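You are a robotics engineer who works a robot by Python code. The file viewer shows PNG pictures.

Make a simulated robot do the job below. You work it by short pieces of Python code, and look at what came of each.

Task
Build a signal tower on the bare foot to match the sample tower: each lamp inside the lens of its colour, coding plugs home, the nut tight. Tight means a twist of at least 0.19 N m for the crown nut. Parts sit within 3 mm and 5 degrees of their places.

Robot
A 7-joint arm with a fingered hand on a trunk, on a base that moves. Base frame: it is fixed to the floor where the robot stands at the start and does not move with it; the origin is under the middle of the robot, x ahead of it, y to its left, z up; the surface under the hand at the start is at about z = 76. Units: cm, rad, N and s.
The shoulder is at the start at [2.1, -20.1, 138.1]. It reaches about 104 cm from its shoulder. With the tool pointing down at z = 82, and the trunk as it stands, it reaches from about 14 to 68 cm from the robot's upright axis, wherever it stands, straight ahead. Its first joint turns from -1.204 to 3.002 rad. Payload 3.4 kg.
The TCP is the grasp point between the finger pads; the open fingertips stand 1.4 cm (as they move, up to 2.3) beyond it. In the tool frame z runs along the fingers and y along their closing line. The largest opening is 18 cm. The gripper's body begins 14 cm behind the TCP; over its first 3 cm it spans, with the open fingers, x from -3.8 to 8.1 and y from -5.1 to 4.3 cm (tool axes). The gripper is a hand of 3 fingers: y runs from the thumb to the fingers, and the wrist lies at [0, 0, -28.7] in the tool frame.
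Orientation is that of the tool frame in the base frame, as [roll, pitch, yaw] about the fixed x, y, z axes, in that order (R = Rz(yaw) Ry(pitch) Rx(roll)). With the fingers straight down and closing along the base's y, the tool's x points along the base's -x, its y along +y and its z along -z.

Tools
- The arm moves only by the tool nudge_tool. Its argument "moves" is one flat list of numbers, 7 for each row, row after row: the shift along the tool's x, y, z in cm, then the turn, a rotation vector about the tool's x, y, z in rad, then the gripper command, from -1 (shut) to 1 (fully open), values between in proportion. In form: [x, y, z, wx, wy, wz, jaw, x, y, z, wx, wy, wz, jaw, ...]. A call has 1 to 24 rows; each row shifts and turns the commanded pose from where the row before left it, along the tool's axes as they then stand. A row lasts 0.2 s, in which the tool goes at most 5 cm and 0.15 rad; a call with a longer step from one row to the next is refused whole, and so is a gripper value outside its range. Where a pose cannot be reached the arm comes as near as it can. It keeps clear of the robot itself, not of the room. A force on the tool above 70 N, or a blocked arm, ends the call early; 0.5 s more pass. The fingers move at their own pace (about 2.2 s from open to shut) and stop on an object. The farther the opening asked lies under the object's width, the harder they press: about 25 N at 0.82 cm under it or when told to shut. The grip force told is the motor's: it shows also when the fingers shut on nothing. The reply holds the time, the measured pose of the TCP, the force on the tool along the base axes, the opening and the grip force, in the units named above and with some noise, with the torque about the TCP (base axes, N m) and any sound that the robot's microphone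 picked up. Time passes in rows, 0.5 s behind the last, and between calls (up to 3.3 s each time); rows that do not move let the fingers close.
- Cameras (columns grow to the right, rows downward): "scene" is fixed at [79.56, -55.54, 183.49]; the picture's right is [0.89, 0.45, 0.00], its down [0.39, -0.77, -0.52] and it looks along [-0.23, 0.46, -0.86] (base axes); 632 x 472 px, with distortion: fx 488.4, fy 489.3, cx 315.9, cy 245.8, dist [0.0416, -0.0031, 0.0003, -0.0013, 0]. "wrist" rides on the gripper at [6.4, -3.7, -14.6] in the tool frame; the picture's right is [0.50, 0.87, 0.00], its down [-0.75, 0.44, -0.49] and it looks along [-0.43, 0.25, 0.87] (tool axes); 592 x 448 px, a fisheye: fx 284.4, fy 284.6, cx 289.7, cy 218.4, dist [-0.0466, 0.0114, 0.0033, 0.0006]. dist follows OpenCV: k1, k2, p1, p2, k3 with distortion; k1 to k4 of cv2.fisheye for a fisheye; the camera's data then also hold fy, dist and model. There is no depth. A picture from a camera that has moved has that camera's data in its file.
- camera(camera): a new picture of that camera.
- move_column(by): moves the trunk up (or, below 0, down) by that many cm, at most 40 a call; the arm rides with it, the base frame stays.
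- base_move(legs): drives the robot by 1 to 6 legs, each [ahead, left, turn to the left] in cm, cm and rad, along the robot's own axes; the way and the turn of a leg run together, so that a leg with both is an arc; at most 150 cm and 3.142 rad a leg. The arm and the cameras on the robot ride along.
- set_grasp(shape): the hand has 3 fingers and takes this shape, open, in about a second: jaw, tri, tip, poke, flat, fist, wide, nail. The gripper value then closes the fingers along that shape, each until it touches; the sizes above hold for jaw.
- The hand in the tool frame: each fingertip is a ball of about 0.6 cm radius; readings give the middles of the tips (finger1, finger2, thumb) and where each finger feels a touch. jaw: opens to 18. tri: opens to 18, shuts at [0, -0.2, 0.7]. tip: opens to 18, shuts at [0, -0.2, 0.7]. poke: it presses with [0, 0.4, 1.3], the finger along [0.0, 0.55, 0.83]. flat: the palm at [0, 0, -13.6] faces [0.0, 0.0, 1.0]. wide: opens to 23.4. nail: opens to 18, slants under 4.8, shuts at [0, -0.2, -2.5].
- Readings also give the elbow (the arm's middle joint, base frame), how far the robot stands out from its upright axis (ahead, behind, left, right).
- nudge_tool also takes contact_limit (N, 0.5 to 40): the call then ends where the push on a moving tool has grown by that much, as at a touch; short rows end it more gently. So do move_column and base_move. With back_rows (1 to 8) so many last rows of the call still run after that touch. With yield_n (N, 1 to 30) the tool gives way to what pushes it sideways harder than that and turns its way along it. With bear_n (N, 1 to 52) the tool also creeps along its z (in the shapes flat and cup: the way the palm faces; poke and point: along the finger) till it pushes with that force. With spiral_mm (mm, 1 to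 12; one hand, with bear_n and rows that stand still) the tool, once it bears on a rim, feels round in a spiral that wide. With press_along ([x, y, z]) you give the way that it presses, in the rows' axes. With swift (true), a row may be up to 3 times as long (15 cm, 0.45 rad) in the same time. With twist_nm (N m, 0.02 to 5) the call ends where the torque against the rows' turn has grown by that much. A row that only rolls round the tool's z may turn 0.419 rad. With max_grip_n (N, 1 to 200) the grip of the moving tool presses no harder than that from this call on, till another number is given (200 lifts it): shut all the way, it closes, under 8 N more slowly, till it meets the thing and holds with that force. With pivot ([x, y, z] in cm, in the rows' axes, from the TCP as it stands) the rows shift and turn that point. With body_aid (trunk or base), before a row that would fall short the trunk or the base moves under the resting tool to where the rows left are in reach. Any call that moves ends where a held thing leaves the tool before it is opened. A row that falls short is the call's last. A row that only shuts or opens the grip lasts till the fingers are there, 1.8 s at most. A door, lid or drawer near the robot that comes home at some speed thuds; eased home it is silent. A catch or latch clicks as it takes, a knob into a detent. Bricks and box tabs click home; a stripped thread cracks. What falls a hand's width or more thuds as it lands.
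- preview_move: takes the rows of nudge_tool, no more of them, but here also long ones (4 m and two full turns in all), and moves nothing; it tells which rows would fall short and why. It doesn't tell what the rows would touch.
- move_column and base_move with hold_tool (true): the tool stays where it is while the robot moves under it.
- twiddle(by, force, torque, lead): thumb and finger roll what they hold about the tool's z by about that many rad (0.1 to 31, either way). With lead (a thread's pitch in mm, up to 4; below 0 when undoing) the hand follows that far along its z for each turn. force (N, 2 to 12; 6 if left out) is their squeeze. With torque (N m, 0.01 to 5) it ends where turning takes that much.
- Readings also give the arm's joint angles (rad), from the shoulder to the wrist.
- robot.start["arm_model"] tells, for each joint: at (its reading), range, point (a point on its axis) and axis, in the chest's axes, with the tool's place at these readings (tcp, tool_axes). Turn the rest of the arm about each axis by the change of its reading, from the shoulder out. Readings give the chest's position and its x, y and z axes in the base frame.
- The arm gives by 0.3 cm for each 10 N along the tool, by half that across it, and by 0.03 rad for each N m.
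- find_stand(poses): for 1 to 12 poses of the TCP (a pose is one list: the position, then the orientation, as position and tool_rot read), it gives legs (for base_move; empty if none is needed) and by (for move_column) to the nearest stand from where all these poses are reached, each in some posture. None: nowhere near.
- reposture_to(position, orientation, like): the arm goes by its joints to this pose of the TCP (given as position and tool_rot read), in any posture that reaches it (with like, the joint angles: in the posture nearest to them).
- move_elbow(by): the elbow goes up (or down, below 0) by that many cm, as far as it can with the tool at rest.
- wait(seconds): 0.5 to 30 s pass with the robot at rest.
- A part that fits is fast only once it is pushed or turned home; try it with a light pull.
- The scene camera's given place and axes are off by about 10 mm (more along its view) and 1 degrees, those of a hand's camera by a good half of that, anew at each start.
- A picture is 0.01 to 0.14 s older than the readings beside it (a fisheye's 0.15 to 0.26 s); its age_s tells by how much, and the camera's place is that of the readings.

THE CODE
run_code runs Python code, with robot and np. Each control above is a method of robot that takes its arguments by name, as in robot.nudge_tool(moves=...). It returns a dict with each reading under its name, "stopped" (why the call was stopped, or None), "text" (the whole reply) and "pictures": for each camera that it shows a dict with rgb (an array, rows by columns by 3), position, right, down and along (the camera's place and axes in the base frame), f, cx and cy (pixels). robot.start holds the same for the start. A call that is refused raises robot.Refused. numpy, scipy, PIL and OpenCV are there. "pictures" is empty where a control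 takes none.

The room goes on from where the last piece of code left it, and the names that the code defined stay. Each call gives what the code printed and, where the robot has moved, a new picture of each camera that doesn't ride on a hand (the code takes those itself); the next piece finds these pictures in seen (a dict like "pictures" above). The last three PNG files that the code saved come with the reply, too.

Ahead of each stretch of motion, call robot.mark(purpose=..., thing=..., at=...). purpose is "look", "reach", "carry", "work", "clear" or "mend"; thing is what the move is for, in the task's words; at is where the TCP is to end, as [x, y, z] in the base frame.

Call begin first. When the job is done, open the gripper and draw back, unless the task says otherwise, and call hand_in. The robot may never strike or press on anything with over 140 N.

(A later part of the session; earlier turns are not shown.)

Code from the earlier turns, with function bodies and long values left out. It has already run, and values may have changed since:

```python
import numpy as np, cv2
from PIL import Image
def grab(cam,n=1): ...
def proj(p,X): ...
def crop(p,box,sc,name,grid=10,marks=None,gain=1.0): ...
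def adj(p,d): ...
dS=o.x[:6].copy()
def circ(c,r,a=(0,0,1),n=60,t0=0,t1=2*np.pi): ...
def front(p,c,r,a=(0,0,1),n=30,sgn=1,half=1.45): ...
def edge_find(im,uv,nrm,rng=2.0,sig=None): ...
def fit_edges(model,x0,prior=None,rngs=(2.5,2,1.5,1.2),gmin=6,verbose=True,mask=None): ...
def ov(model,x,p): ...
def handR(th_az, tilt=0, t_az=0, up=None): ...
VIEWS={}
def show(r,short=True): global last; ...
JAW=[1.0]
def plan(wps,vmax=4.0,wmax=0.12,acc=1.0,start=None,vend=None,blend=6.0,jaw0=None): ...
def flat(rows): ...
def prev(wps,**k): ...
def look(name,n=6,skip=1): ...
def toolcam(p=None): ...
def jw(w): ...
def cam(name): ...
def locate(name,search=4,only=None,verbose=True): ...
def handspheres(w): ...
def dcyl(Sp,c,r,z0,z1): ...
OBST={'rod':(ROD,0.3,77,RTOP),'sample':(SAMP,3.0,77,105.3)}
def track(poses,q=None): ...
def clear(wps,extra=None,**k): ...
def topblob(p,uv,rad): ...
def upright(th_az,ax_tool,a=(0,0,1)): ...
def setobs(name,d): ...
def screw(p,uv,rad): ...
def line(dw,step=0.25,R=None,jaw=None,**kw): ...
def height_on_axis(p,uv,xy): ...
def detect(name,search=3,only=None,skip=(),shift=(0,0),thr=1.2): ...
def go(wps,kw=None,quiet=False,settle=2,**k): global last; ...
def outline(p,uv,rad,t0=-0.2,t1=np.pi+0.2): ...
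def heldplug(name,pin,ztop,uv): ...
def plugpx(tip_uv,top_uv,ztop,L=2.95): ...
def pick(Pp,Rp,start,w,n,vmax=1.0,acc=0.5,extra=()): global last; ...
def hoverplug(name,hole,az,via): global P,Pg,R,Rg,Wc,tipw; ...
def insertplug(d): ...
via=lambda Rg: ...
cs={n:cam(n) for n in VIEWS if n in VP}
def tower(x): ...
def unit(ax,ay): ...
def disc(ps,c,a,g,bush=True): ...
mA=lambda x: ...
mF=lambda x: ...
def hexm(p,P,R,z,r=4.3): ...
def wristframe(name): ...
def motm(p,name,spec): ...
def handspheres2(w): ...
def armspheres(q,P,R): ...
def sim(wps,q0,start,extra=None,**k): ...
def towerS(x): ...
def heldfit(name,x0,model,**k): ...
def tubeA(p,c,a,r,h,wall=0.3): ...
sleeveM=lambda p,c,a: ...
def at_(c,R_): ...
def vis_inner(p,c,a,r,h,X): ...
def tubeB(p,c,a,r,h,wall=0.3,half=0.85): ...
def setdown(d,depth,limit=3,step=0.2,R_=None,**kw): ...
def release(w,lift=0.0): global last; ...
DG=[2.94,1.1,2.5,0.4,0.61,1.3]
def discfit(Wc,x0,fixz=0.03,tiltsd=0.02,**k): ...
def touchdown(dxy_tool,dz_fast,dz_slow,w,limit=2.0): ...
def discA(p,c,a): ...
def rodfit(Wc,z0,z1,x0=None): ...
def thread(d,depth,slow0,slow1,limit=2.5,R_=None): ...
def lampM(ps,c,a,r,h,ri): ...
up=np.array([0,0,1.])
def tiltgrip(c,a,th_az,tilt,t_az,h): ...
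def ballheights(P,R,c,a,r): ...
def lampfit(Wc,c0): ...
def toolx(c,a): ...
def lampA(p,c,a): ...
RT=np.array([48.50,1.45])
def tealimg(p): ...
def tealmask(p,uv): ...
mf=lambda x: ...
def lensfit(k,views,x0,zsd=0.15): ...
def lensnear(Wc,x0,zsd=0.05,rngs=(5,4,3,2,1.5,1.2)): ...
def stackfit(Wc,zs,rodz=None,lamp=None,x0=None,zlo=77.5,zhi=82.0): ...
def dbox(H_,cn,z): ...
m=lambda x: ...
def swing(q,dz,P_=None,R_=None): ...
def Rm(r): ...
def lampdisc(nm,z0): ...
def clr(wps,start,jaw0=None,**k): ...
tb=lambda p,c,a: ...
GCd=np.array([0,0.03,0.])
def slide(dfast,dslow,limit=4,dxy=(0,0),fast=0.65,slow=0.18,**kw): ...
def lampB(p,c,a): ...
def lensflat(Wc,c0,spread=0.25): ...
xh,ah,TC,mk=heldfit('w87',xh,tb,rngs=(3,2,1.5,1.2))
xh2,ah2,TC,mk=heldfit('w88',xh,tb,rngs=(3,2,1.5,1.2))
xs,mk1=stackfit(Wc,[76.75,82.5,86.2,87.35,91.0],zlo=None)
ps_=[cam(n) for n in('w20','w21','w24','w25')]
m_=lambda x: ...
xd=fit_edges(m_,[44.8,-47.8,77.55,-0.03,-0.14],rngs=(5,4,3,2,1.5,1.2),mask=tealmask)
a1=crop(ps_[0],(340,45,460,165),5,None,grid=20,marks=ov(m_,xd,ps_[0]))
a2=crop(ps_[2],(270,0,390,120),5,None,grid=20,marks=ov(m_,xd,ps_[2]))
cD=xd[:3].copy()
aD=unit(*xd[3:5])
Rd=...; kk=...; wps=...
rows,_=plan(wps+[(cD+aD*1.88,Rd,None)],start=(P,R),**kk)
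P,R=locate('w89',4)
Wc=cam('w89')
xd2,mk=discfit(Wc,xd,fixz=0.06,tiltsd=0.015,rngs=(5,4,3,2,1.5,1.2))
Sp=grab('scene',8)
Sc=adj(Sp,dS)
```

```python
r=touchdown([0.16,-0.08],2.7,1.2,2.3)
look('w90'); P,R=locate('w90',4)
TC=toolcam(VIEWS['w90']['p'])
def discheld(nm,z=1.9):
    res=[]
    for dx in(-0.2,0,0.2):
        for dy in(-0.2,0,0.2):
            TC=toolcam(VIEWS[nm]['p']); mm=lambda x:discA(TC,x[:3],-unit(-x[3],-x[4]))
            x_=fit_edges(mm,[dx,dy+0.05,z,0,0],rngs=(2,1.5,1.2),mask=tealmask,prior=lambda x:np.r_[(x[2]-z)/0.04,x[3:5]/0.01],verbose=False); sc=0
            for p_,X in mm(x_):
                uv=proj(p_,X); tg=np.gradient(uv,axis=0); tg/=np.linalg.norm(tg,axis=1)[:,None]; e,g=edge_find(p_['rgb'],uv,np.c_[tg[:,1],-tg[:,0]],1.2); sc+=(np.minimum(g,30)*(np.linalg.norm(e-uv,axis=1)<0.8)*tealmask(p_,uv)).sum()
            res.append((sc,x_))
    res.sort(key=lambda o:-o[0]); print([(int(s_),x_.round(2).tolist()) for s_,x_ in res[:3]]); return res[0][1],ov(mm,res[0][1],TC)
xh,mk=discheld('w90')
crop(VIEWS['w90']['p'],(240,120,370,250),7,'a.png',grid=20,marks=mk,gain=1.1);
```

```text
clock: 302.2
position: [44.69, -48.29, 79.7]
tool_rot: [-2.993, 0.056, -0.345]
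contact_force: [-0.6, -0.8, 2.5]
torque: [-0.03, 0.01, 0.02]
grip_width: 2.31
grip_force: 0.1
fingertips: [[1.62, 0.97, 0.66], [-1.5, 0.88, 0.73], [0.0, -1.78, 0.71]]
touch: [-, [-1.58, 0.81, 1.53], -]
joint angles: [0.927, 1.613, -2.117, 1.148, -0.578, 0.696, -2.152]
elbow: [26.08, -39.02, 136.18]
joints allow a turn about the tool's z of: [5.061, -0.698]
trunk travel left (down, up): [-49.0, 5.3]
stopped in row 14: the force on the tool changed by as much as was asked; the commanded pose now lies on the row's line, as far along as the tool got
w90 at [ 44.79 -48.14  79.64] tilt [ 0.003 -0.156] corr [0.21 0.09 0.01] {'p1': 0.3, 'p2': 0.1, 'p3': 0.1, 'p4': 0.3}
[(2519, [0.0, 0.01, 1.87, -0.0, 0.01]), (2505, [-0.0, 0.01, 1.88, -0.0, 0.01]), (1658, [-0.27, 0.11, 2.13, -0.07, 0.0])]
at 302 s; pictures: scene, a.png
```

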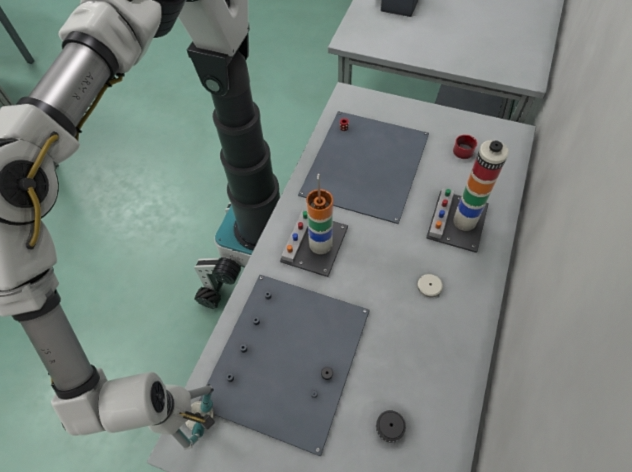

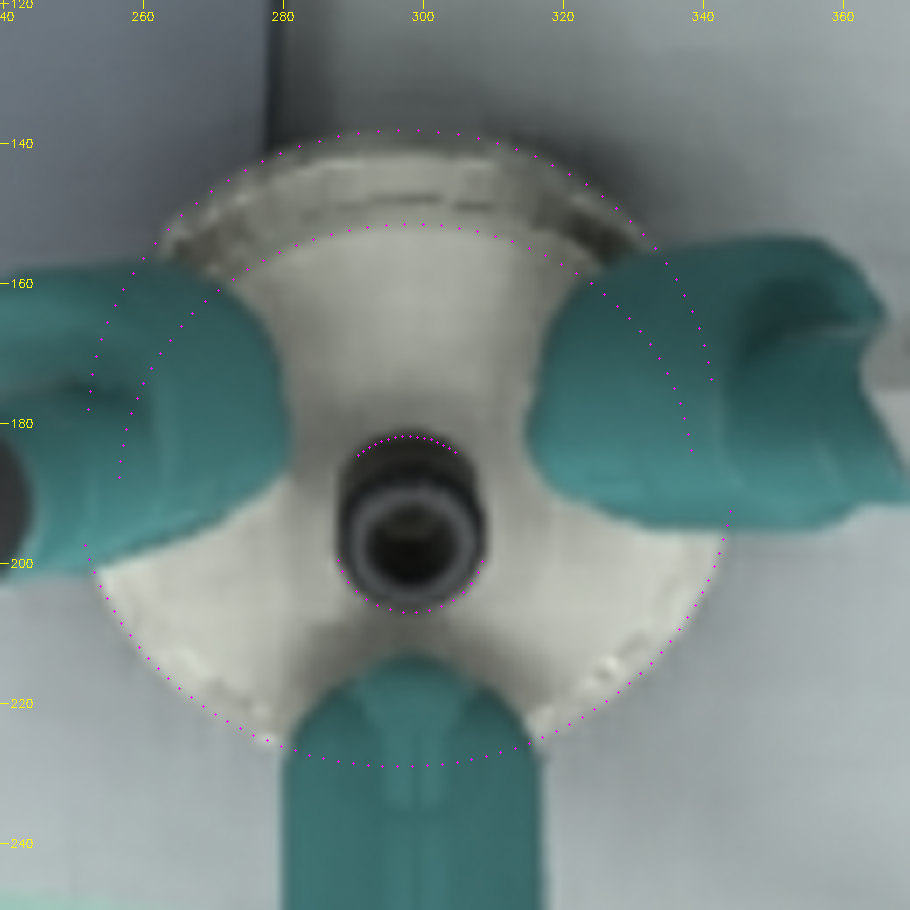

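```python
r=robot.nudge_tool(moves=flat([[0,0,-0.07,0,0,0,jw(2.3)],[0,0,0,0,0,0,-1]]),max_grip_n=10); JAW[0]=-1; show(r)
look('w91'); P,R=locate('w91',4)
xh,mk=discheld('w91')
crop(VIEWS['w91']['p'],(240,120,370,250),7,'a.png',grid=20,marks=mk,gain=1.1)
HC=xh[:3]+np.array([0,0,1.4]); Ru=handR(100)
wps=[(P+np.array([0,0,6]),None,None),(at_([47.2,-17,103.5],Ru),Ru,None),(at_([48.2,-3.5,107.3],Ru),Ru,None),(at_([RT[0],RT[1],106.7],Ru),Ru,None),(at_([RT[0],RT[1],105.6],Ru),Ru,None)]
kk=dict(vmax=4.3,wmax=0.14,acc=0.8,vend=0.4,blend=4)
sim(wps,last['joint angles'],(P,R),jaw0=jw(1),**kk); rows,_=plan(wps,start=(P,R),**kk); print(robot.preview_move(moves=flat(rows))['text'])
```

```text
clock: 303.8
position: [44.83, -48.17, 79.65]
tool_rot: [-2.993, 0.056, -0.345]
contact_force: [-1.0, 0.2, -0.6]
torque: [-0.03, 0.01, -0.04]
grip_width: 0.91
grip_force: 9.5
fingertips: [[0.87, 0.6, 0.71], [-0.83, 0.54, 0.73], [-0.02, -0.99, 0.71]]
touch: [[0.56, 0.38, 0.69], [-0.58, 0.24, 0.78], [0.0, -0.63, 0.71]]
joint angles: [0.929, 1.613, -2.117, 1.148, -0.581, 0.696, -2.149]
elbow: [26.08, -39.02, 136.18]
joints allow a turn about the tool's z of: [5.061, -0.698]
trunk travel left (down, up): [-49.0, 5.3]
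w91 at [ 44.87 -48.08  79.65] tilt [ 0.003 -0.157] corr [0.14 0.07 0.03] {'p2': 0.1, 'p3': 0.1, 'p4': 0.1}
[(1402, [0.01, -0.06, 1.95, 0.01, -0.11]), (1281, [-0.19, 0.15, 2.06, -0.08, 0.02]), (1278, [0.19, 0.14, 2.08, 0.02, -0.0])]
21 rows {'hand-rod': (3.1, 20), 'hand-table': (2.7, 0)} q [ 1.08  1.19 -1.04  2.36 -1.65  1.74 -0.49] margin [1.9 0.6 0.4 0.1 1.2 0.2 0.8] elbow [ 41. -33. 132.] err 0.0
every row is in reach
fingertips at the last pose, as now bent (base frame): [[49.5, 0.9, 108.3], [47.8, 0.7, 108.3], [48.3, 2.3, 108.3]]
at 304 s; pictures: scene, a.png
```

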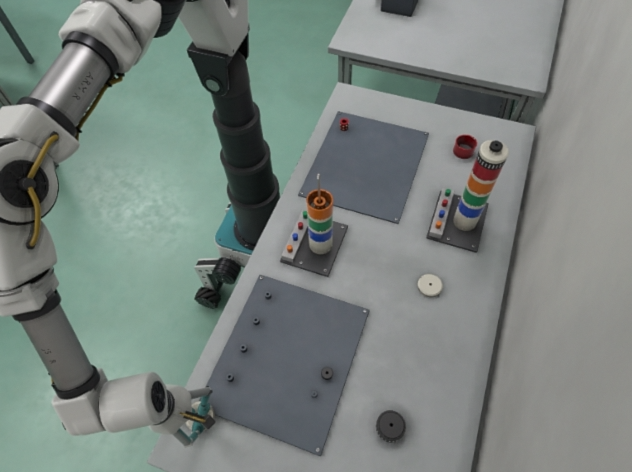

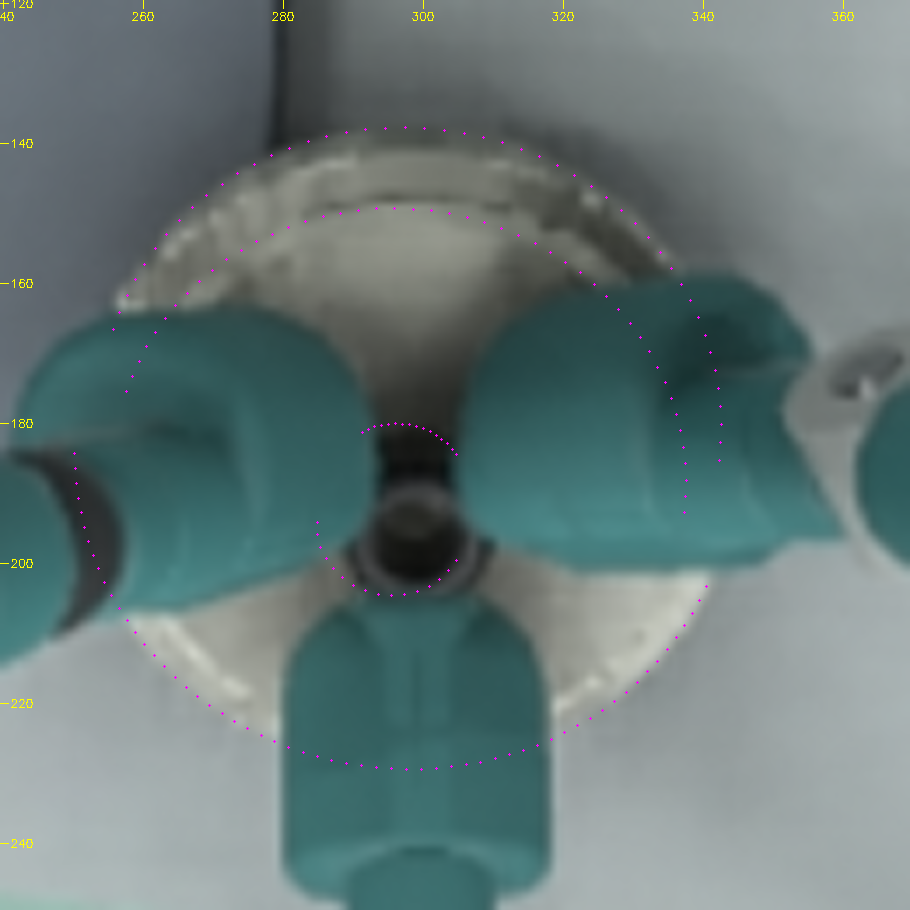

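```python
HC=np.array([0.04,0.04,3.3])
wps=[(P+np.array([0,0,6]),None,None),(at_([47.2,-17,103.5],Ru),Ru,None),(at_([48.2,-3.5,107.3],Ru),Ru,None),(at_([RT[0],RT[1],106.7],Ru),Ru,None),(at_([RT[0],RT[1],105.6],Ru),Ru,None)]
robot.mark(purpose='carry',thing='fourth disc',at=[float(v) for v in at_([RT[0],RT[1],95.5],Ru)])
r=go(wps,start=(P,R),**kk)
look('w92'); P,R=locate('w92',4); Wc=cam('w92')
xh,ah,TC,mk=heldfit('w92',[0.04,0.04,1.85,0,0],discA,rngs=(2.5,2,1.5,1.2),prior=lambda x:np.r_[(x[2]-1.88)/0.05,x[3:5]/0.03])
crop(VIEWS['w92']['p'],(220,80,380,250),5,'a.png',grid=20,marks=mk+[proj(Wc,[[RT[0],RT[1],z] for z in (104.4,100,95.3)]),proj(Wc,circ([*RT,95.8],2.94,up,50))],gain=1.1)
HC=xh[:3]-ah*1.4
print(P+R@HC,R@ah)
```

```text
23 rows; stopped None
clock: 309.3
position: [48.32, 1.39, 108.69]
tool_rot: [-3.137, -0.001, 0.171]
contact_force: [-0.5, 1.5, -0.6]
mean force: [0.14, 0.08, -0.27]
torque: [0.01, -0.01, 0.01]
grip_width: 0.96
grip_force: 9.2
fingertips: [[0.87, 0.6, 0.71], [-0.83, 0.54, 0.73], [-0.02, -0.99, 0.71]]
touch: [[0.62, 0.37, 0.69], [-0.54, 0.27, 0.73], [0.04, -0.56, 0.74]]
joint angles: [1.141, 1.183, -1.079, 2.372, -1.621, 1.744, -0.457]
elbow: [41.38, -32.62, 131.86]
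joints allow a turn about the tool's z of: [3.491, -2.443]
trunk travel left (down, up): [-49.0, 5.3]
w92 at [ 48.41   1.34 108.79] tilt [-0.001 -0.004] corr [ 0.03 -0.02  0.01] {'p1': 0.1, 'p2': 0.1, 'nut': 0.1, 'm1b': 0.7, 'm2a': 0.9, 'fs2': 0.3, 'fs3': 0.3}
fit [ 0.06   0.012  1.858 -0.02   0.019] sd [0.009 0.009 0.028 0.006 0.007] medres px 0.14 n 68
centre [0.06 0.01 1.86] lean 1.6 toward tool az 135.0
[ 48.4992329    1.38907028 105.53562499] [-0.01682897 -0.02695017  0.99949513]
at 309 s; pictures: scene, a.png
```

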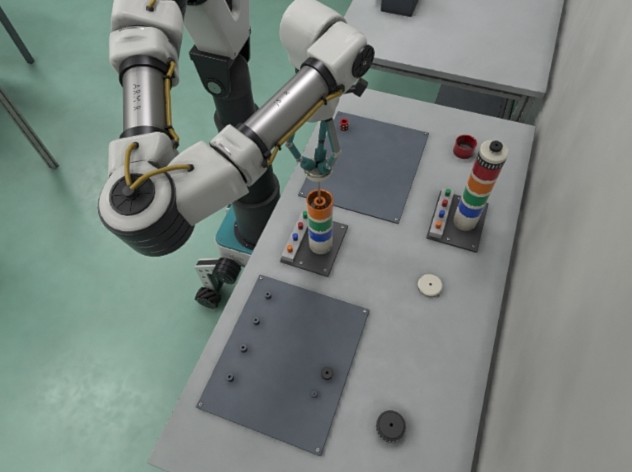

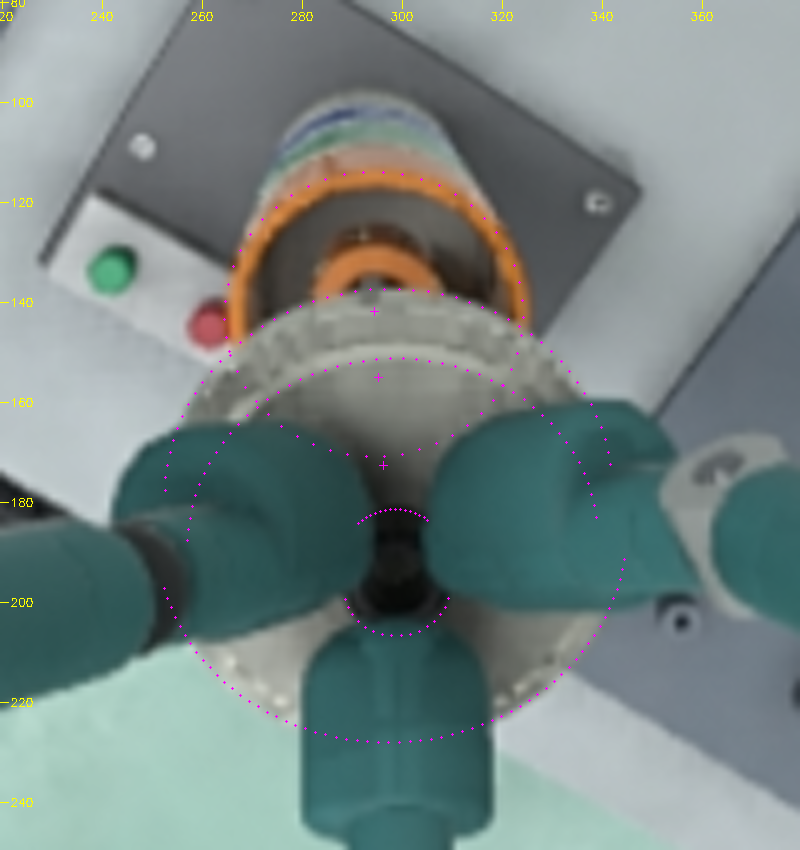

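```python
j=JAW[0]; dzs=[0.5]+[0.22]*6+[0.72]*10+[0.2]*7
rows=[[*(R.T@np.array([0.01*(i==0),0.07*(i==0),-dz])),0,0,0,j] for i,dz in enumerate(dzs)]
r=robot.nudge_tool(moves=flat(rows),contact_limit=3.2); show(r)
look('w93'); P,R=locate('w93',4); Wc=cam('w93')
xh2,ah2,TC,mk=heldfit('w93',xh,discA,rngs=(2.5,2,1.5,1.2),prior=lambda x:np.r_[(x[2]-1.85)/0.05,x[3:5]/0.05])
xs,mk1=stackfit(Wc,[76.75,82.5,86.2,87.35,91.0,92.15,95.8],zlo=None)
crop(VIEWS['w93']['p'],(225,80,375,250),6,'a.png',grid=20,marks=mk+mk1,gain=1.3)
print(P+R@xh2[:3],R@ah2)
```

```text
clock: 315.8
position: [48.43, 1.58, 98.82]
tool_rot: [-3.137, -0.001, 0.171]
contact_force: [0.9, -0.9, 0.7]
torque: [-0.01, -0.04, -0.03]
grip_width: 0.97
grip_force: 9.9
fingertips: [[0.96, 0.51, 0.71], [-0.83, 0.54, 0.73], [-0.02, -0.99, 0.71]]
touch: [[0.6, 0.41, 0.68], [-0.57, 0.35, 0.66], [-0.01, -0.63, 0.65]]
joint angles: [0.949, 1.182, -1.189, 2.332, -1.876, 1.576, -0.497]
elbow: [39.79, -32.72, 128.64]
joints allow a turn about the tool's z of: [3.491, -2.443]
trunk travel left (down, up): [-48.1, 6.1]
stopped in row 24: the force on the tool changed by as much as was asked; the commanded pose now lies on the row's line, as far along as the tool got
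w93 at [48.48  1.5  98.77] tilt [-0.001 -0.006] corr [0.13 0.04 0.05] {'p1': 0.2, 'p2': 0.1, 'p3': 0.2, 'nut': 0.2, 'm1a': 0.5, 'm1b': 0.8, 'm2a': 0.7, 'fs2': 0.3, 'fs3': 0.3}
fit [ 0.063  0.008  1.815 -0.027  0.015] sd [0.011 0.01  0.031 0.006 0.007] medres px 0.15 n 63
centre [0.06 0.01 1.81] lean 1.7 toward tool az 151.0
fit [48.578  1.492] sd [0.007 0.006] medres px 0.31 n 219
[48.54401906  1.50940529 96.95745884] [-0.02457529 -0.02456987  0.999396  ]
at 316 s; pictures: scene, a.png
```

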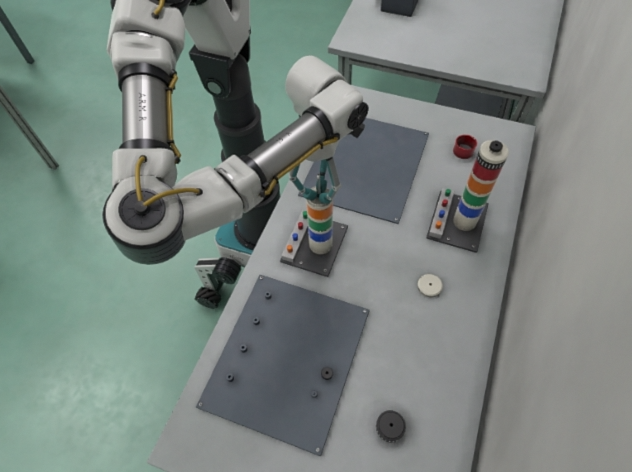

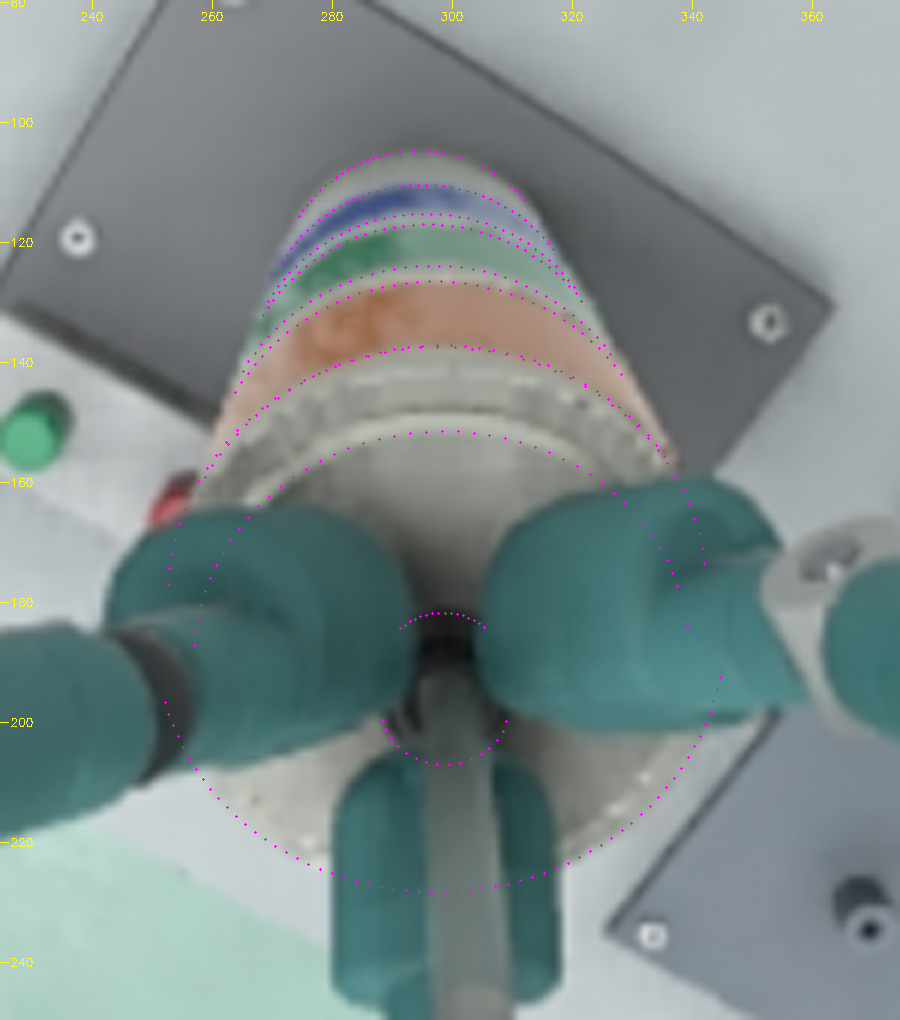

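```python
OBST['stack']=(OBST['stack'][0],2.95,77,97.35); OBST['lamp']=(OBST['lamp'][0],0.65,77,98.3)
print(lampfit(cam('w84'),[36.29,40.87,76.4])[0])
cO=np.array([36.29,40.87,76.4])
for th,tl,taz in ((100,0,0),(130,0,0),(110,8,100)):
    Pg,Rg=tiltgrip(cO,up,th,tl,taz,1.9); Ph=Pg-Rg[:,2]*4.5
    wps=[(P+np.array([0,0,1.4]),None,None),(P+np.array([-1.2,7,1.6]),None,None),(np.array([38,37,90]),Rg,jw(4.3)),(Ph,Rg,None)]
    kk=dict(vmax=4.2,wmax=0.14,acc=0.8,blend=3)
    q,ps=sim(wps,last['joint angles'],(P,R),jaw0=jw(4),**kk); q,ps=sim([(Pg,Rg,None)],q,ps,jaw0=jw(4))
print(clr(wps,(P,R),jaw0=jw(4),**kk)[:7])
```

```text
fit [36.266 41.038] sd [0.009 0.008] medres px 0.18 n 80
[36.26597501 41.03797815 76.4       ]
17 rows {'hand-rod': (1.4, 1), 'hand-stack': (0.8, 0), 'hand-lamp': (1.4, 0), 'arm-rod': (-0.4, 14), 'arm-stack': (5.4, 16), 'arm-lamp': (5.1, 16)} q [ 0.8  -0.02 -1.54  1.67 -2.34  1.67  0.02] margin [2.  0.4 1.  0.2 0.5 0.2 2.5] elbow [ 47.   7. 111.] err 0.0
4 rows {'hand-table': (1.7, 3), 'arm-rod': (-1.2, 3), 'arm-stack': (4.1, 3), 'arm-lamp': (3.9, 3)} q [ 0.76 -0.01 -1.57  1.58 -2.38  1.58 -0.02] margin [1.9 0.4 1.  0.9 0.5 0.3 3. ] elbow [ 46.   7. 110.] err 0.0
17 rows {'hand-rod': (1.4, 1), 'hand-stack': (0.8, 0), 'hand-lamp': (1.4, 0), 'arm-rod': (1.2, 16)} q [ 0.86 -0.02 -1.59  1.66 -2.28  1.63 -0.46] margin [2.  0.4 1.  0.2 0.6 0.2 2.5] elbow [ 49.   7. 112.] err 0.0
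4 rows {'hand-table': (1.7, 3), 'arm-rod': (-0.0, 3), 'arm-stack': (5.5, 3), 'arm-lamp': (5.3, 3)} q [ 0.82 -0.02 -1.63  1.58 -2.33  1.54 -0.5 ] margin [2.  0.4 0.9 0.9 0.5 0.4 2.5] elbow [ 48.   7. 111.] err 0.0
17 rows {'hand-rod': (1.3, 1), 'hand-stack': (0.8, 0), 'hand-lamp': (1.4, 0), 'hand-table': (5.7, 16), 'arm-rod': (2.5, 10)} q [ 0.85 -0.14 -1.59  1.51 -2.29  1.75 -0.13] margin [2.  0.3 1.  0.2 0.6 0.1 2.5] elbow [ 47.  12. 113.] err 0.0
4 rows {'hand-table': (1.3, 3), 'arm-rod': (3.1, 3)} q [ 0.81 -0.13 -1.63  1.45 -2.33  1.67 -0.16] margin [2.  0.3 0.9 1.  0.5 0.3 2.8] elbow [ 46.  11. 111.] err 0.0
[(1.6, 0.8, 1.4), (1.3, 1.4, 1.4), (1.8, 1.5, 2.0), (4.0, 2.5, 3.9), (7.3, 4.9, 7.0), (10.6, 8.3, 10.6), (14.2, 12.0, 14.3)]
at 316 s; pictures: none, as the robot has not moved
```

```python
th=108; Pg,Rg=tiltgrip(cO,up,th,0,0,1.9); Ph=Pg-Rg[:,2]*4.5
wps=[(P+np.array([0,0,1.4]),None,None),(P+np.array([-1.2,7,1.6]),None,None),(np.array([38,37,90]),Rg,jw(4.3)),(Ph,Rg,None)]
for dz in (6,8,10):
    q1=swing(last['joint angles'],dz); print(dz,q1.round(2))
    q,ps=sim(wps,q1,(P,R),jaw0=jw(4),**kk); q,ps=sim([(Pg,Rg,None)],q,ps,jaw0=jw(4))
    Ru=handR(100); HCt=np.array([0,0.1,2.76]); 
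    w2=[(Pg+up*6,None,None),(np.array([45,15,107]),Ru,None),(np.array([48,5,110]),Ru,None),(np.array([*RT,108.4]),Ru,None),(np.array([*RT,100]),Ru,None)]
    q,ps=sim(w2,q,ps,jaw0=jw(2.5),**kk)
    for tl in (0,12):
        Pl,Rl=tiltgrip([71.05,48.0,75.87],up,105,tl,225,2.5)
        sim([(np.array([52,7,103]),Ru,jw(5)),(Pl+np.array([-3,-3,10]),Rl,jw(7.5)),(Pl,Rl,None)],q,ps,jaw0=jw(4.5),**kk)
```

```text
6 [ 1.41  1.19 -1.71  2.33 -1.82  1.4  -0.44]
17 rows {'hand-rod': (1.4, 1), 'hand-stack': (0.8, 0), 'hand-lamp': (1.4, 0)} q [ 1.09 -0.08 -1.82  1.63 -2.07  1.42  0.07] margin [1.5 0.3 0.8 0.2 0.8 0.5 2.5] elbow [ 53.  10. 119.] err 0.0
4 rows {'hand-table': (1.7, 3)} q [ 1.03 -0.08 -1.86  1.55 -2.12  1.35  0.03] margin [1.9 0.3 0.7 0.9 0.7 0.6 2.9] elbow [ 52.  10. 117.] err 0.0
21 rows {'hand-rod': (0.9, 17), 'hand-stack': (1.2, 20), 'hand-lamp': (0.9, 20), 'hand-table': (2.5, 0)} q [ 1.34  1.22 -1.6   2.33 -1.8   1.45 -0.48] margin [1.5 0.3 0.7 0.2 0.8 0.4 2.5] elbow [ 41. -33. 134.] err 0.0
20 rows {'hand-rod': (-0.1, 2), 'hand-stack': (1.6, 0), 'hand-lamp': (1.4, 1), 'hand-table': (1.9, 19)} q [ 1.12 -0.4  -1.43  0.03 -1.88  1.1  -1.28] margin [1.6 0.  1.  0.  1.  0.5 1.7] elbow [ 49.  21. 123.] err 4.6
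20 rows {'hand-rod': (-0.1, 2), 'hand-stack': (1.6, 0), 'hand-lamp': (1.4, 1), 'hand-table': (0.9, 19)} q [ 1.09 -0.18 -1.57  0.62 -1.99  1.04 -0.81] margin [1.6 0.2 1.  0.2 0.9 0.5 2.2] elbow [ 52.  14. 120.] err 0.0
8 [ 1.56  1.18 -1.87  2.33 -1.8   1.34 -0.42]
17 rows {'hand-rod': (1.4, 1), 'hand-stack': (0.8, 0), 'hand-lamp': (1.4, 0)} q [ 1.17 -0.11 -1.9   1.63 -2.    1.34  0.11] margin [1.4 0.3 0.7 0.2 0.9 0.6 2.5] elbow [ 54.  11. 122.] err 0.0
4 rows {'hand-table': (1.7, 3)} q [ 1.11 -0.12 -1.95  1.54 -2.04  1.27  0.08] margin [1.8 0.3 0.6 0.9 0.8 0.7 2.9] elbow [ 53.  11. 120.] err 0.0
21 rows {'hand-rod': (0.9, 17), 'hand-stack': (1.2, 20), 'hand-lamp': (0.9, 20), 'hand-table': (2.5, 0)} q [ 1.49  1.21 -1.77  2.33 -1.78  1.39 -0.46] margin [1.3 0.3 0.6 0.2 0.8 0.5 2.5] elbow [ 42. -33. 136.] err 0.0
20 rows {'hand-rod': (-0.1, 2), 'hand-stack': (1.6, 0), 'hand-lamp': (1.4, 1), 'hand-table': (1.9, 19)} q [ 1.1  -0.4  -1.6   0.03 -1.71  1.11 -1.3 ] margin [1.4 0.  0.8 0.  1.1 0.6 1.7] elbow [ 48.  21. 122.] err 4.1
20 rows {'hand-rod': (-0.1, 2), 'hand-stack': (1.6, 0), 'hand-lamp': (1.4, 1), 'hand-table': (0.9, 19)} q [ 1.12 -0.19 -1.68  0.61 -1.87  1.   -0.8 ] margin [1.4 0.2 0.8 0.2 1.  0.6 2.2] elbow [ 52.  14. 121.] err 0.0
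10 [ 1.69  1.15 -2.03  2.33 -1.78  1.28 -0.41]
17 rows {'hand-rod': (1.4, 1), 'hand-stack': (0.8, 0), 'hand-lamp': (1.4, 0)} q [ 1.25 -0.15 -1.97  1.62 -1.93  1.26  0.15] margin [1.3 0.3 0.5 0.2 0.9 0.7 2.6] elbow [ 54.  13. 124.] err 0.0
4 rows {'hand-table': (1.7, 3)} q [ 1.18 -0.16 -2.02  1.54 -1.97  1.2   0.12] margin [1.7 0.2 0.5 0.9 0.9 0.8 2.9] elbow [ 53.  13. 122.] err 0.0
21 rows {'hand-rod': (0.9, 17), 'hand-stack': (1.2, 20), 'hand-lamp': (0.9, 20), 'hand-table': (2.5, 0)} q [ 1.63  1.19 -1.93  2.32 -1.76  1.34 -0.45] margin [1.2 0.2 0.6 0.2 0.9 0.5 2.5] elbow [ 42. -33. 138.] err 0.0
20 rows {'hand-rod': (-0.1, 2), 'hand-stack': (1.6, 0), 'hand-lamp': (1.4, 1), 'hand-table': (1.9, 19)} q [ 1.08 -0.4  -1.75  0.03 -1.57  1.13 -1.31] margin [1.3 0.  0.6 0.  1.1 0.6 1.7] elbow [ 48.  21. 121.] err 5.0
20 rows {'hand-rod': (-0.1, 2), 'hand-stack': (1.6, 0), 'hand-lamp': (1.4, 1), 'hand-table': (0.9, 19)} q [ 1.16 -0.2  -1.78  0.6  -1.77  0.97 -0.79] margin [1.3 0.2 0.6 0.2 1.1 0.6 2.2] elbow [ 52.  14. 122.] err 0.0
at 316 s; pictures: none, as the robot has not moved
```

```python
robot.mark(purpose='clear',thing='fourth disc',at=[float(v) for v in wps[1][0]])
release(4.0)
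look('w94',skip=2); P,R=locate('w94',4); Wc=cam('w94')
m_=lambda x:discA(Wc,[RT[0]+x[0],RT[1]+x[1],x[2]],unit(*x[3:5]))
xs=fit_edges(m_,[0,0,96.95,0,0],rngs=(3,2,1.5,1.2),mask=tealmask,prior=lambda x:np.r_[x[:2]/0.06,x[3:5]/0.05])
crop(VIEWS['w94']['p'],(220,80,390,270),5,'b.png',grid=20,marks=ov(m_,xs,Wc),gain=1.2)
assert abs(xs[2]-97.0)<0.25
robot.mark(purpose='reach',thing='red lamp',at=[float(v) for v in Pg])
r=robot.move_elbow(by=7); show(r)
q,ps=sim(wps,last['joint angles'],(P,R),jaw0=jw(4),**kk)
assert r['elbow'][2]>134
r=go(wps,start=(P,R),**kk)
look('w95'); P,R=locate('w95',4); Wc=cam('w95')
cO,mk=lampfit(Wc,cO)
crop(VIEWS['w95']['p'],(190,70,410,290),4,'a.png',grid=20,marks=mk,gain=1.2)
Pg,Rg=tiltgrip(cO,up,th,0,0,1.9); print(R.T@(Pg-P)); sim([(Pg,Rg,None)],last['joint angles'],(P,R));
```

```text
released 4.19 [-0.6, -0.1, 0.0] [48.39, 1.61, 98.79] None None
w94 at [48.4   1.47 98.74] tilt [ 0.    -0.006] corr [ 0.08 -0.01  0.06] {'p1': 0.2, 'p2': 0.1, 'p3': 0.1, 'nut': 0.3, 'm1a': 0.8, 'm1b': 1.3, 'm2a': 0.8, 'fs2': 0.3, 'fs3': 0.3}
fit [-0.017  0.005 96.851 -0.002  0.004] sd [0.009 0.008 0.025 0.005 0.006] medres px 0.19 n 99
clock: 319.1
position: [48.4, 1.61, 98.8]
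tool_rot: [-3.137, -0.002, 0.172]
contact_force: [0.0, -0.3, 0.1]
torque: [0.0, 0.01, 0.02]
grip_width: 4.15
grip_force: 0.0
fingertips: [[2.33, 1.33, 0.67], [-2.27, 1.33, 0.69], [-0.05, -2.64, 0.73]]
joint angles: [1.475, 1.189, -1.765, 2.332, -1.801, 1.389, -0.433]
elbow: [42.42, -32.51, 134.91]
trunk travel left (down, up): [-48.1, 6.1]
17 rows {'hand-rod': (1.4, 1), 'hand-stack': (0.7, 0), 'hand-lamp': (1.3, 0)} q [ 1.13 -0.09 -1.85  1.65 -2.03  1.39  0.1 ] margin [1.5 0.3 0.7 0.2 0.8 0.5 2.5] elbow [ 54.  11. 120.] err 0.0
19 rows; stopped None
clock: 323.2
position: [36.26, 40.89, 83.42]
tool_rot: [3.139, 0.004, 0.315]
contact_force: [-0.1, 0.0, -0.8]
mean force: [0.12, 0.41, -0.2]
torque: [-0.01, -0.02, -0.02]
grip_width: 4.29
grip_force: 0.1
fingertips: [[2.33, 1.33, 0.67], [-2.27, 1.33, 0.69], [0.01, -2.8, 0.73]]
joint angles: [1.103, -0.093, -1.843, 1.623, -2.058, 1.398, 0.08]
elbow: [52.89, 10.46, 119.89]
joints allow a turn about the tool's z of: [3.491, -3.142]
trunk travel left (down, up): [-48.4, 5.8]
w95 at [36.25 40.89 83.42] tilt [0.003 0.003] corr [0.06 0.   0.02] {'fs2': 0.3}
fit [36.323 40.994] sd [0.007 0.006] medres px 0.2 n 64
[ 0.1135583  -0.1871543   4.25945751]
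4 rows {'hand-table': (1.7, 3)} q [ 1.05 -0.08 -1.89  1.55 -2.1   1.33  0.04] margin [1.9 0.3 0.7 0.9 0.8 0.6 2.9] elbow [ 52.  11. 118.] err 0.0
at 323 s; pictures: scene, b.png, a.png
```

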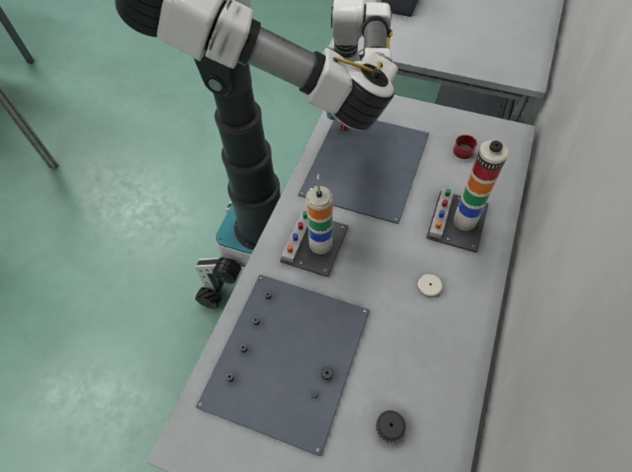

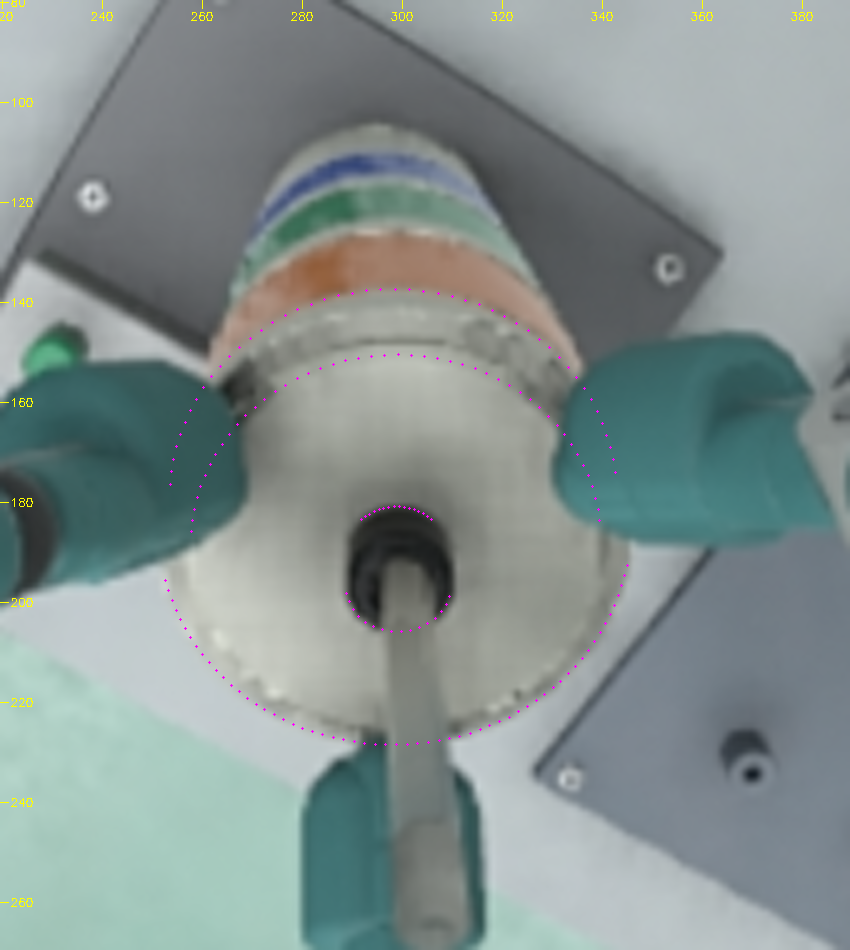

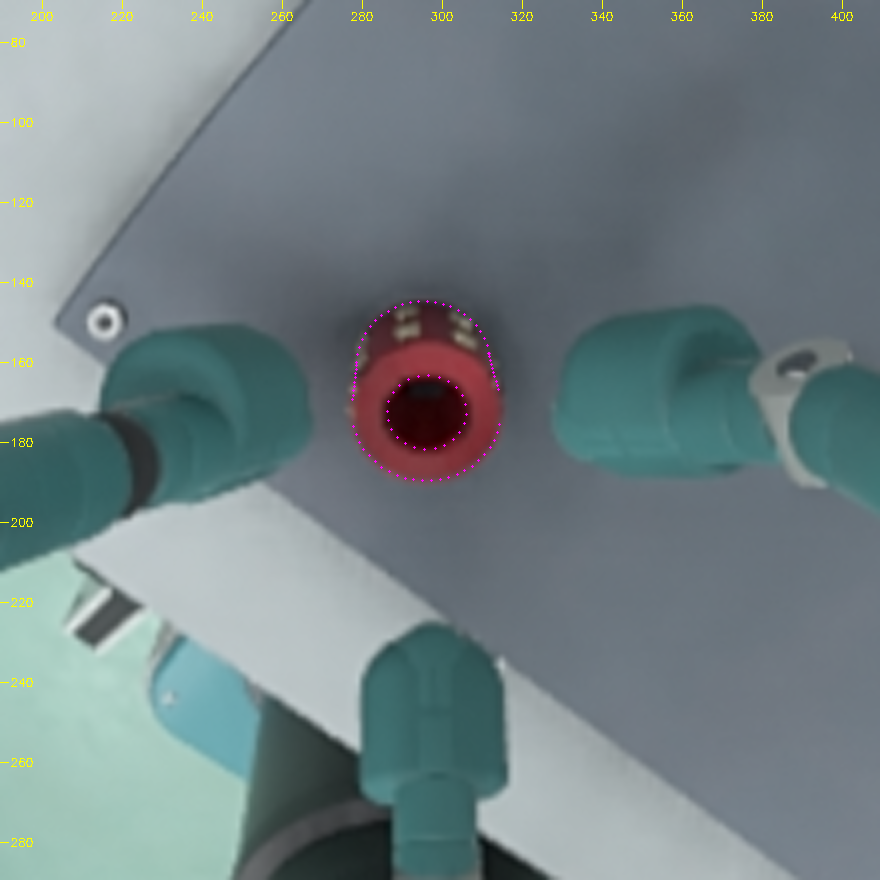

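```python
r=pick(Pg,Rg,(P,R),4.0,8)
look('w96'); P,R=locate('w96',4)
xh,ah,TC,mk=heldfit('w96',toolx(cO,up),lampA,rngs=(4,3,2,1.5,1.2),prior=lambda x:np.r_[(x[2]-2.76)/0.08,x[3:5]/0.02])
crop(VIEWS['w96']['p'],(235,125,365,255),6,'b.png',grid=20,marks=mk,gain=1.3)
assert r['grip_force']>5 and 2.0<r['grip_width']<2.8 and abs(xh[2]-2.76)<0.3
HC=xh[:3].copy(); Ru=handR(84)
wps=[(P+np.array([0,0,6]),None,None),(at_([44.5,17,103.5],Ru),Ru,None),(at_([47.6,5.5,107],Ru),Ru,None),(at_([RT[0],RT[1],106.6],Ru),Ru,None),(at_([RT[0],RT[1],105.6],Ru),Ru,None)]
kk=dict(vmax=4.2,wmax=0.14,acc=0.9,vend=0.4,blend=4)
sim(wps,last['joint angles'],(P,R),jaw0=jw(2.6),**kk)
rows,_=plan(wps,start=(P,R),**kk); pv=robot.preview_move(moves=flat(rows))['text']; print(pv); assert pv.startswith('every row is in reach')
robot.mark(purpose='carry',thing='red lamp',at=[float(v) for v in at_([RT[0],RT[1],97.3],Ru)])
r=go(wps,start=(P,R),**kk)
look('w97'); P,R=locate('w97',4); Wc=cam('w97')
xh,ah,TC,mk=heldfit('w97',xh,lampA,rngs=(3,2,1.5,1.2),prior=lambda x:np.r_[(x[2]-2.76)/0.08,x[3:5]/0.03])
crop(VIEWS['w97']['p'],(235,75,385,255),5,'a.png',grid=20,marks=mk+[proj(Wc,[[RT[0],RT[1],z] for z in (104.4,101,98.2)])],gain=1.3)
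print(P+R@xh[:3],R@ah)
```

```text
None
clock: 326.3
position: [36.3, 41.23, 79.14]
tool_rot: [3.141, 0.003, 0.315]
contact_force: [-0.4, -0.6, 0.4]
mean force: [-0.05, -0.02, -0.02]
torque: [0.01, 0.0, -0.01]
grip_width: 2.23
grip_force: 8.5
fingertips: [[1.49, 0.98, 0.68], [-1.47, 0.81, 0.74], [-0.03, -1.43, 0.67]]
touch: [[1.17, 0.71, 0.61], [-1.22, 0.76, 0.7], [-0.09, -1.11, 0.77]]
joint angles: [1.045, -0.105, -1.887, 1.531, -2.1, 1.333, 0.04]
elbow: [51.92, 10.75, 117.94]
joints allow a turn about the tool's z of: [3.491, -3.142]
trunk travel left (down, up): [-48.4, 5.8]
w96 at [36.33 41.21 79.09] tilt [0.003 0.003] corr [0.08 0.09 0.01] {'fs2': 0.8, 'fs3': 0.2}
fit [-0.256  0.38   2.888  0.018 -0.005] sd [0.026 0.038 0.061 0.008 0.012] medres px 0.23 n 52
centre [-0.26  0.38  2.89] lean 1.1 toward tool az -17.0
19 rows {'hand-rod': (2.8, 18), 'hand-table': (2.5, 0)} q [ 1.48  1.24 -1.49  2.35 -1.6   1.58 -0.22] margin [1.5 0.3 0.7 0.2 0.8 0.4 2.7] elbow [ 41. -33. 137.] err 0.0
every row is in reach
fingertips at the last pose, as now bent (base frame): [[50.0, 0.6, 107.9], [47.0, 1.0, 107.8], [48.8, 3.2, 107.9]]
21 rows; stopped None
clock: 330.8
position: [48.57, 1.75, 108.6]
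tool_rot: [3.141, -0.003, -0.105]
contact_force: [-0.5, 0.5, 0.6]
mean force: [0.41, -0.16, -0.13]
torque: [-0.04, 0.02, 0.0]
grip_width: 2.17
grip_force: 7.7
fingertips: [[1.49, 0.98, 0.68], [-1.48, 0.98, 0.7], [0.12, -1.46, 0.53]]
touch: [[1.16, 0.75, 0.79], [-1.22, 0.66, 0.71], [0.02, -1.07, 0.73]]
joint angles: [1.431, 1.201, -1.456, 2.368, -1.625, 1.599, -0.162]
elbow: [42.06, -32.6, 136.81]
joints allow a turn about the tool's z of: [3.142, -2.793]
trunk travel left (down, up): [-48.4, 5.8]
w97 at [ 48.53   1.74 108.6 ] tilt [-0.001  0.002] corr [ 0.04 -0.    0.05] {'nut': 0.3, 'buz': 0.2, 'm1b': 0.4, 'm2a': 0.5, 'm2b': 0.2, 'fs1': 0.6, 'fs2': 0.1, 'fs3': 0.2}
fit [-0.099  0.283  2.814 -0.011  0.042] sd [0.021 0.025 0.066 0.006 0.008] medres px 0.25 n 56
centre [-0.1   0.28  2.81] lean 2.5 toward tool az 105.0
[ 48.40190179   1.46344238 105.7873467 ] [-0.01689538 -0.03802346  0.99913411]
at 331 s; pictures: scene, b.png, a.png
```

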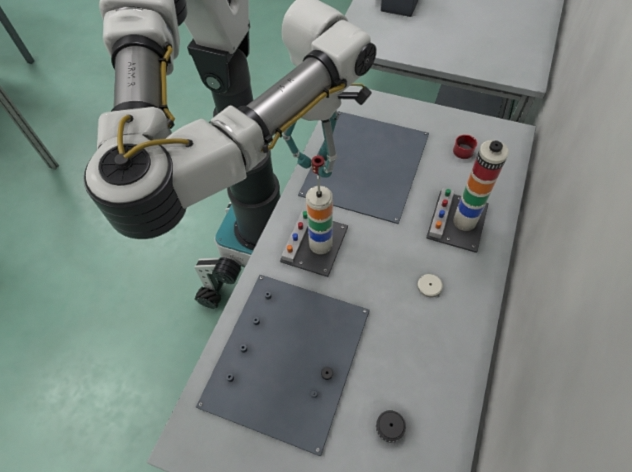

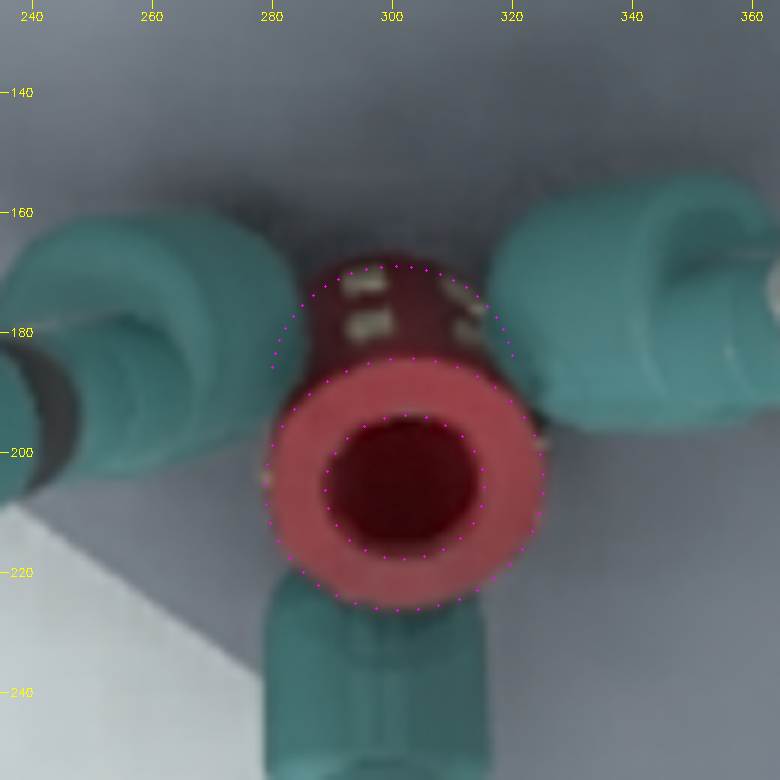

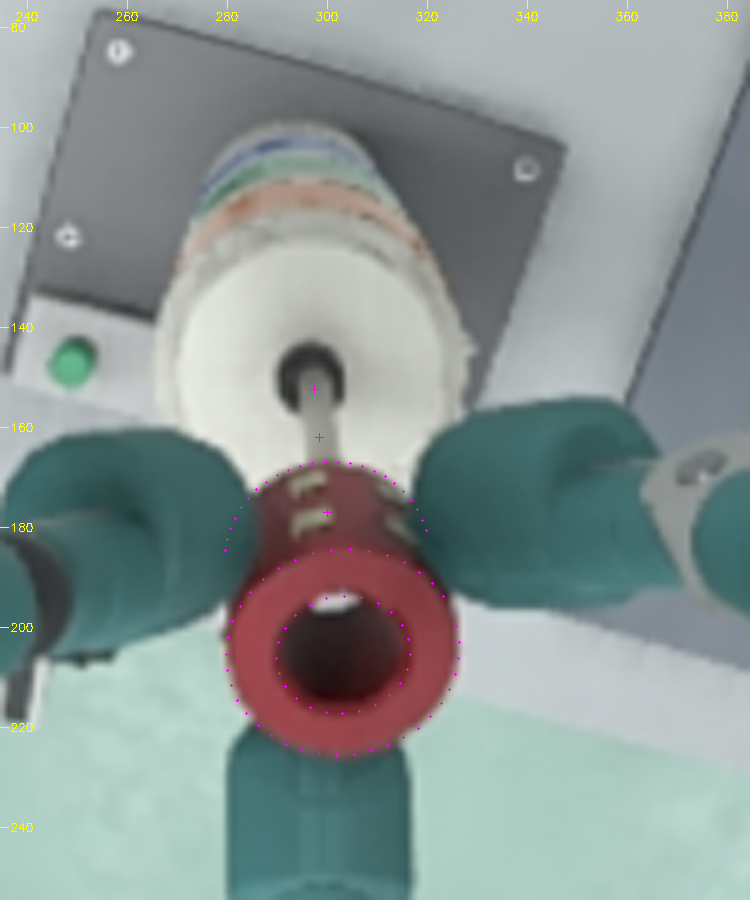

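```python
xh,ah,TC,mk=heldfit('w97',xh,lampB,rngs=(2,1.5,1.2),prior=lambda x:np.r_[(x[2]-2.78)/0.06,x[3:5]/0.02])
HC=xh[:3].copy(); HA=ah.copy(); Ru=upright(84,(HA+np.array([0,0,-1.]))/np.linalg.norm(HA+np.array([0,0,-1.])))
wps=[(at_([RT[0],RT[1],104.6],Ru),Ru,None),(at_([RT[0],RT[1],98.9],Ru),Ru,None)]
r=go(wps,start=(P,R),vmax=1.4,acc=0.35,vend=0.4,blend=0.5)
look('w98'); P,R=locate('w98',4); Wc=cam('w98')
xh,ah,TC,mk=heldfit('w98',xh,lampA,rngs=(3,2,1.5,1.2),prior=lambda x:np.r_[(x[2]-2.78)/0.05,x[3:5]/0.03])
m_=lambda x:discA(Wc,[x[0],x[1],96.92],up)[:3]
xs=fit_edges(m_,RT,rngs=(3,2,1.5,1.2),mask=tealmask)
crop(VIEWS['w98']['p'],(235,105,385,255),6,'a.png',grid=20,marks=mk+ov(m_,xs,Wc),gain=1.3)
print(P+R@xh[:3],R@ah,P+R@HC)
```

```text
fit [-0.069  0.271  2.652 -0.002  0.035] sd [0.021 0.022 0.057 0.005 0.006] medres px 0.24 n 68
centre [-0.07  0.27  2.65] lean 2.0 toward tool az 93.0
11 rows; stopped None
clock: 333.1
position: [48.72, 1.77, 101.44]
tool_rot: [3.128, -0.002, -0.105]
contact_force: [0.2, -1.2, 0.5]
mean force: [0.1, -0.12, 0.26]
torque: [0.03, 0.0, -0.01]
grip_width: 2.22
grip_force: 8.0
fingertips: [[1.49, 0.98, 0.68], [-1.48, 0.98, 0.7], [0.12, -1.46, 0.53]]
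touch: [[1.22, 0.85, 0.7], [-1.25, 0.65, 0.74], [-0.03, -1.02, 0.66]]
joint angles: [1.295, 1.175, -1.531, 2.332, -1.803, 1.506, -0.161]
elbow: [42.56, -32.39, 134.3]
joints allow a turn about the tool's z of: [3.142, -2.793]
trunk travel left (down, up): [-49.5, 4.8]
w98 at [ 48.59   1.72 101.6 ] tilt [0.002 0.015] corr [ 0.13 -0.08  0.09] {'nut': 0.2, 'm1a': 0.6, 'm1b': 1.0, 'm2a': 1.2, 'fs1': 0.2, 'fs2': 0.2, 'fs3': 0.5}
fit [-0.082  0.256  2.786 -0.021  0.054] sd [0.017 0.021 0.04  0.007 0.007] medres px 0.23 n 56
centre [-0.08  0.26  2.79] lean 3.3 toward tool az 111.0
fit [48.452  1.523] sd [0.008 0.011] medres px 0.16 n 44
[48.47410141  1.43382196 98.81810869] [-0.02389487 -0.03669191  0.99904104] [48.48579532  1.41918645 98.95181142]
at 333 s; pictures: scene, a.png
```

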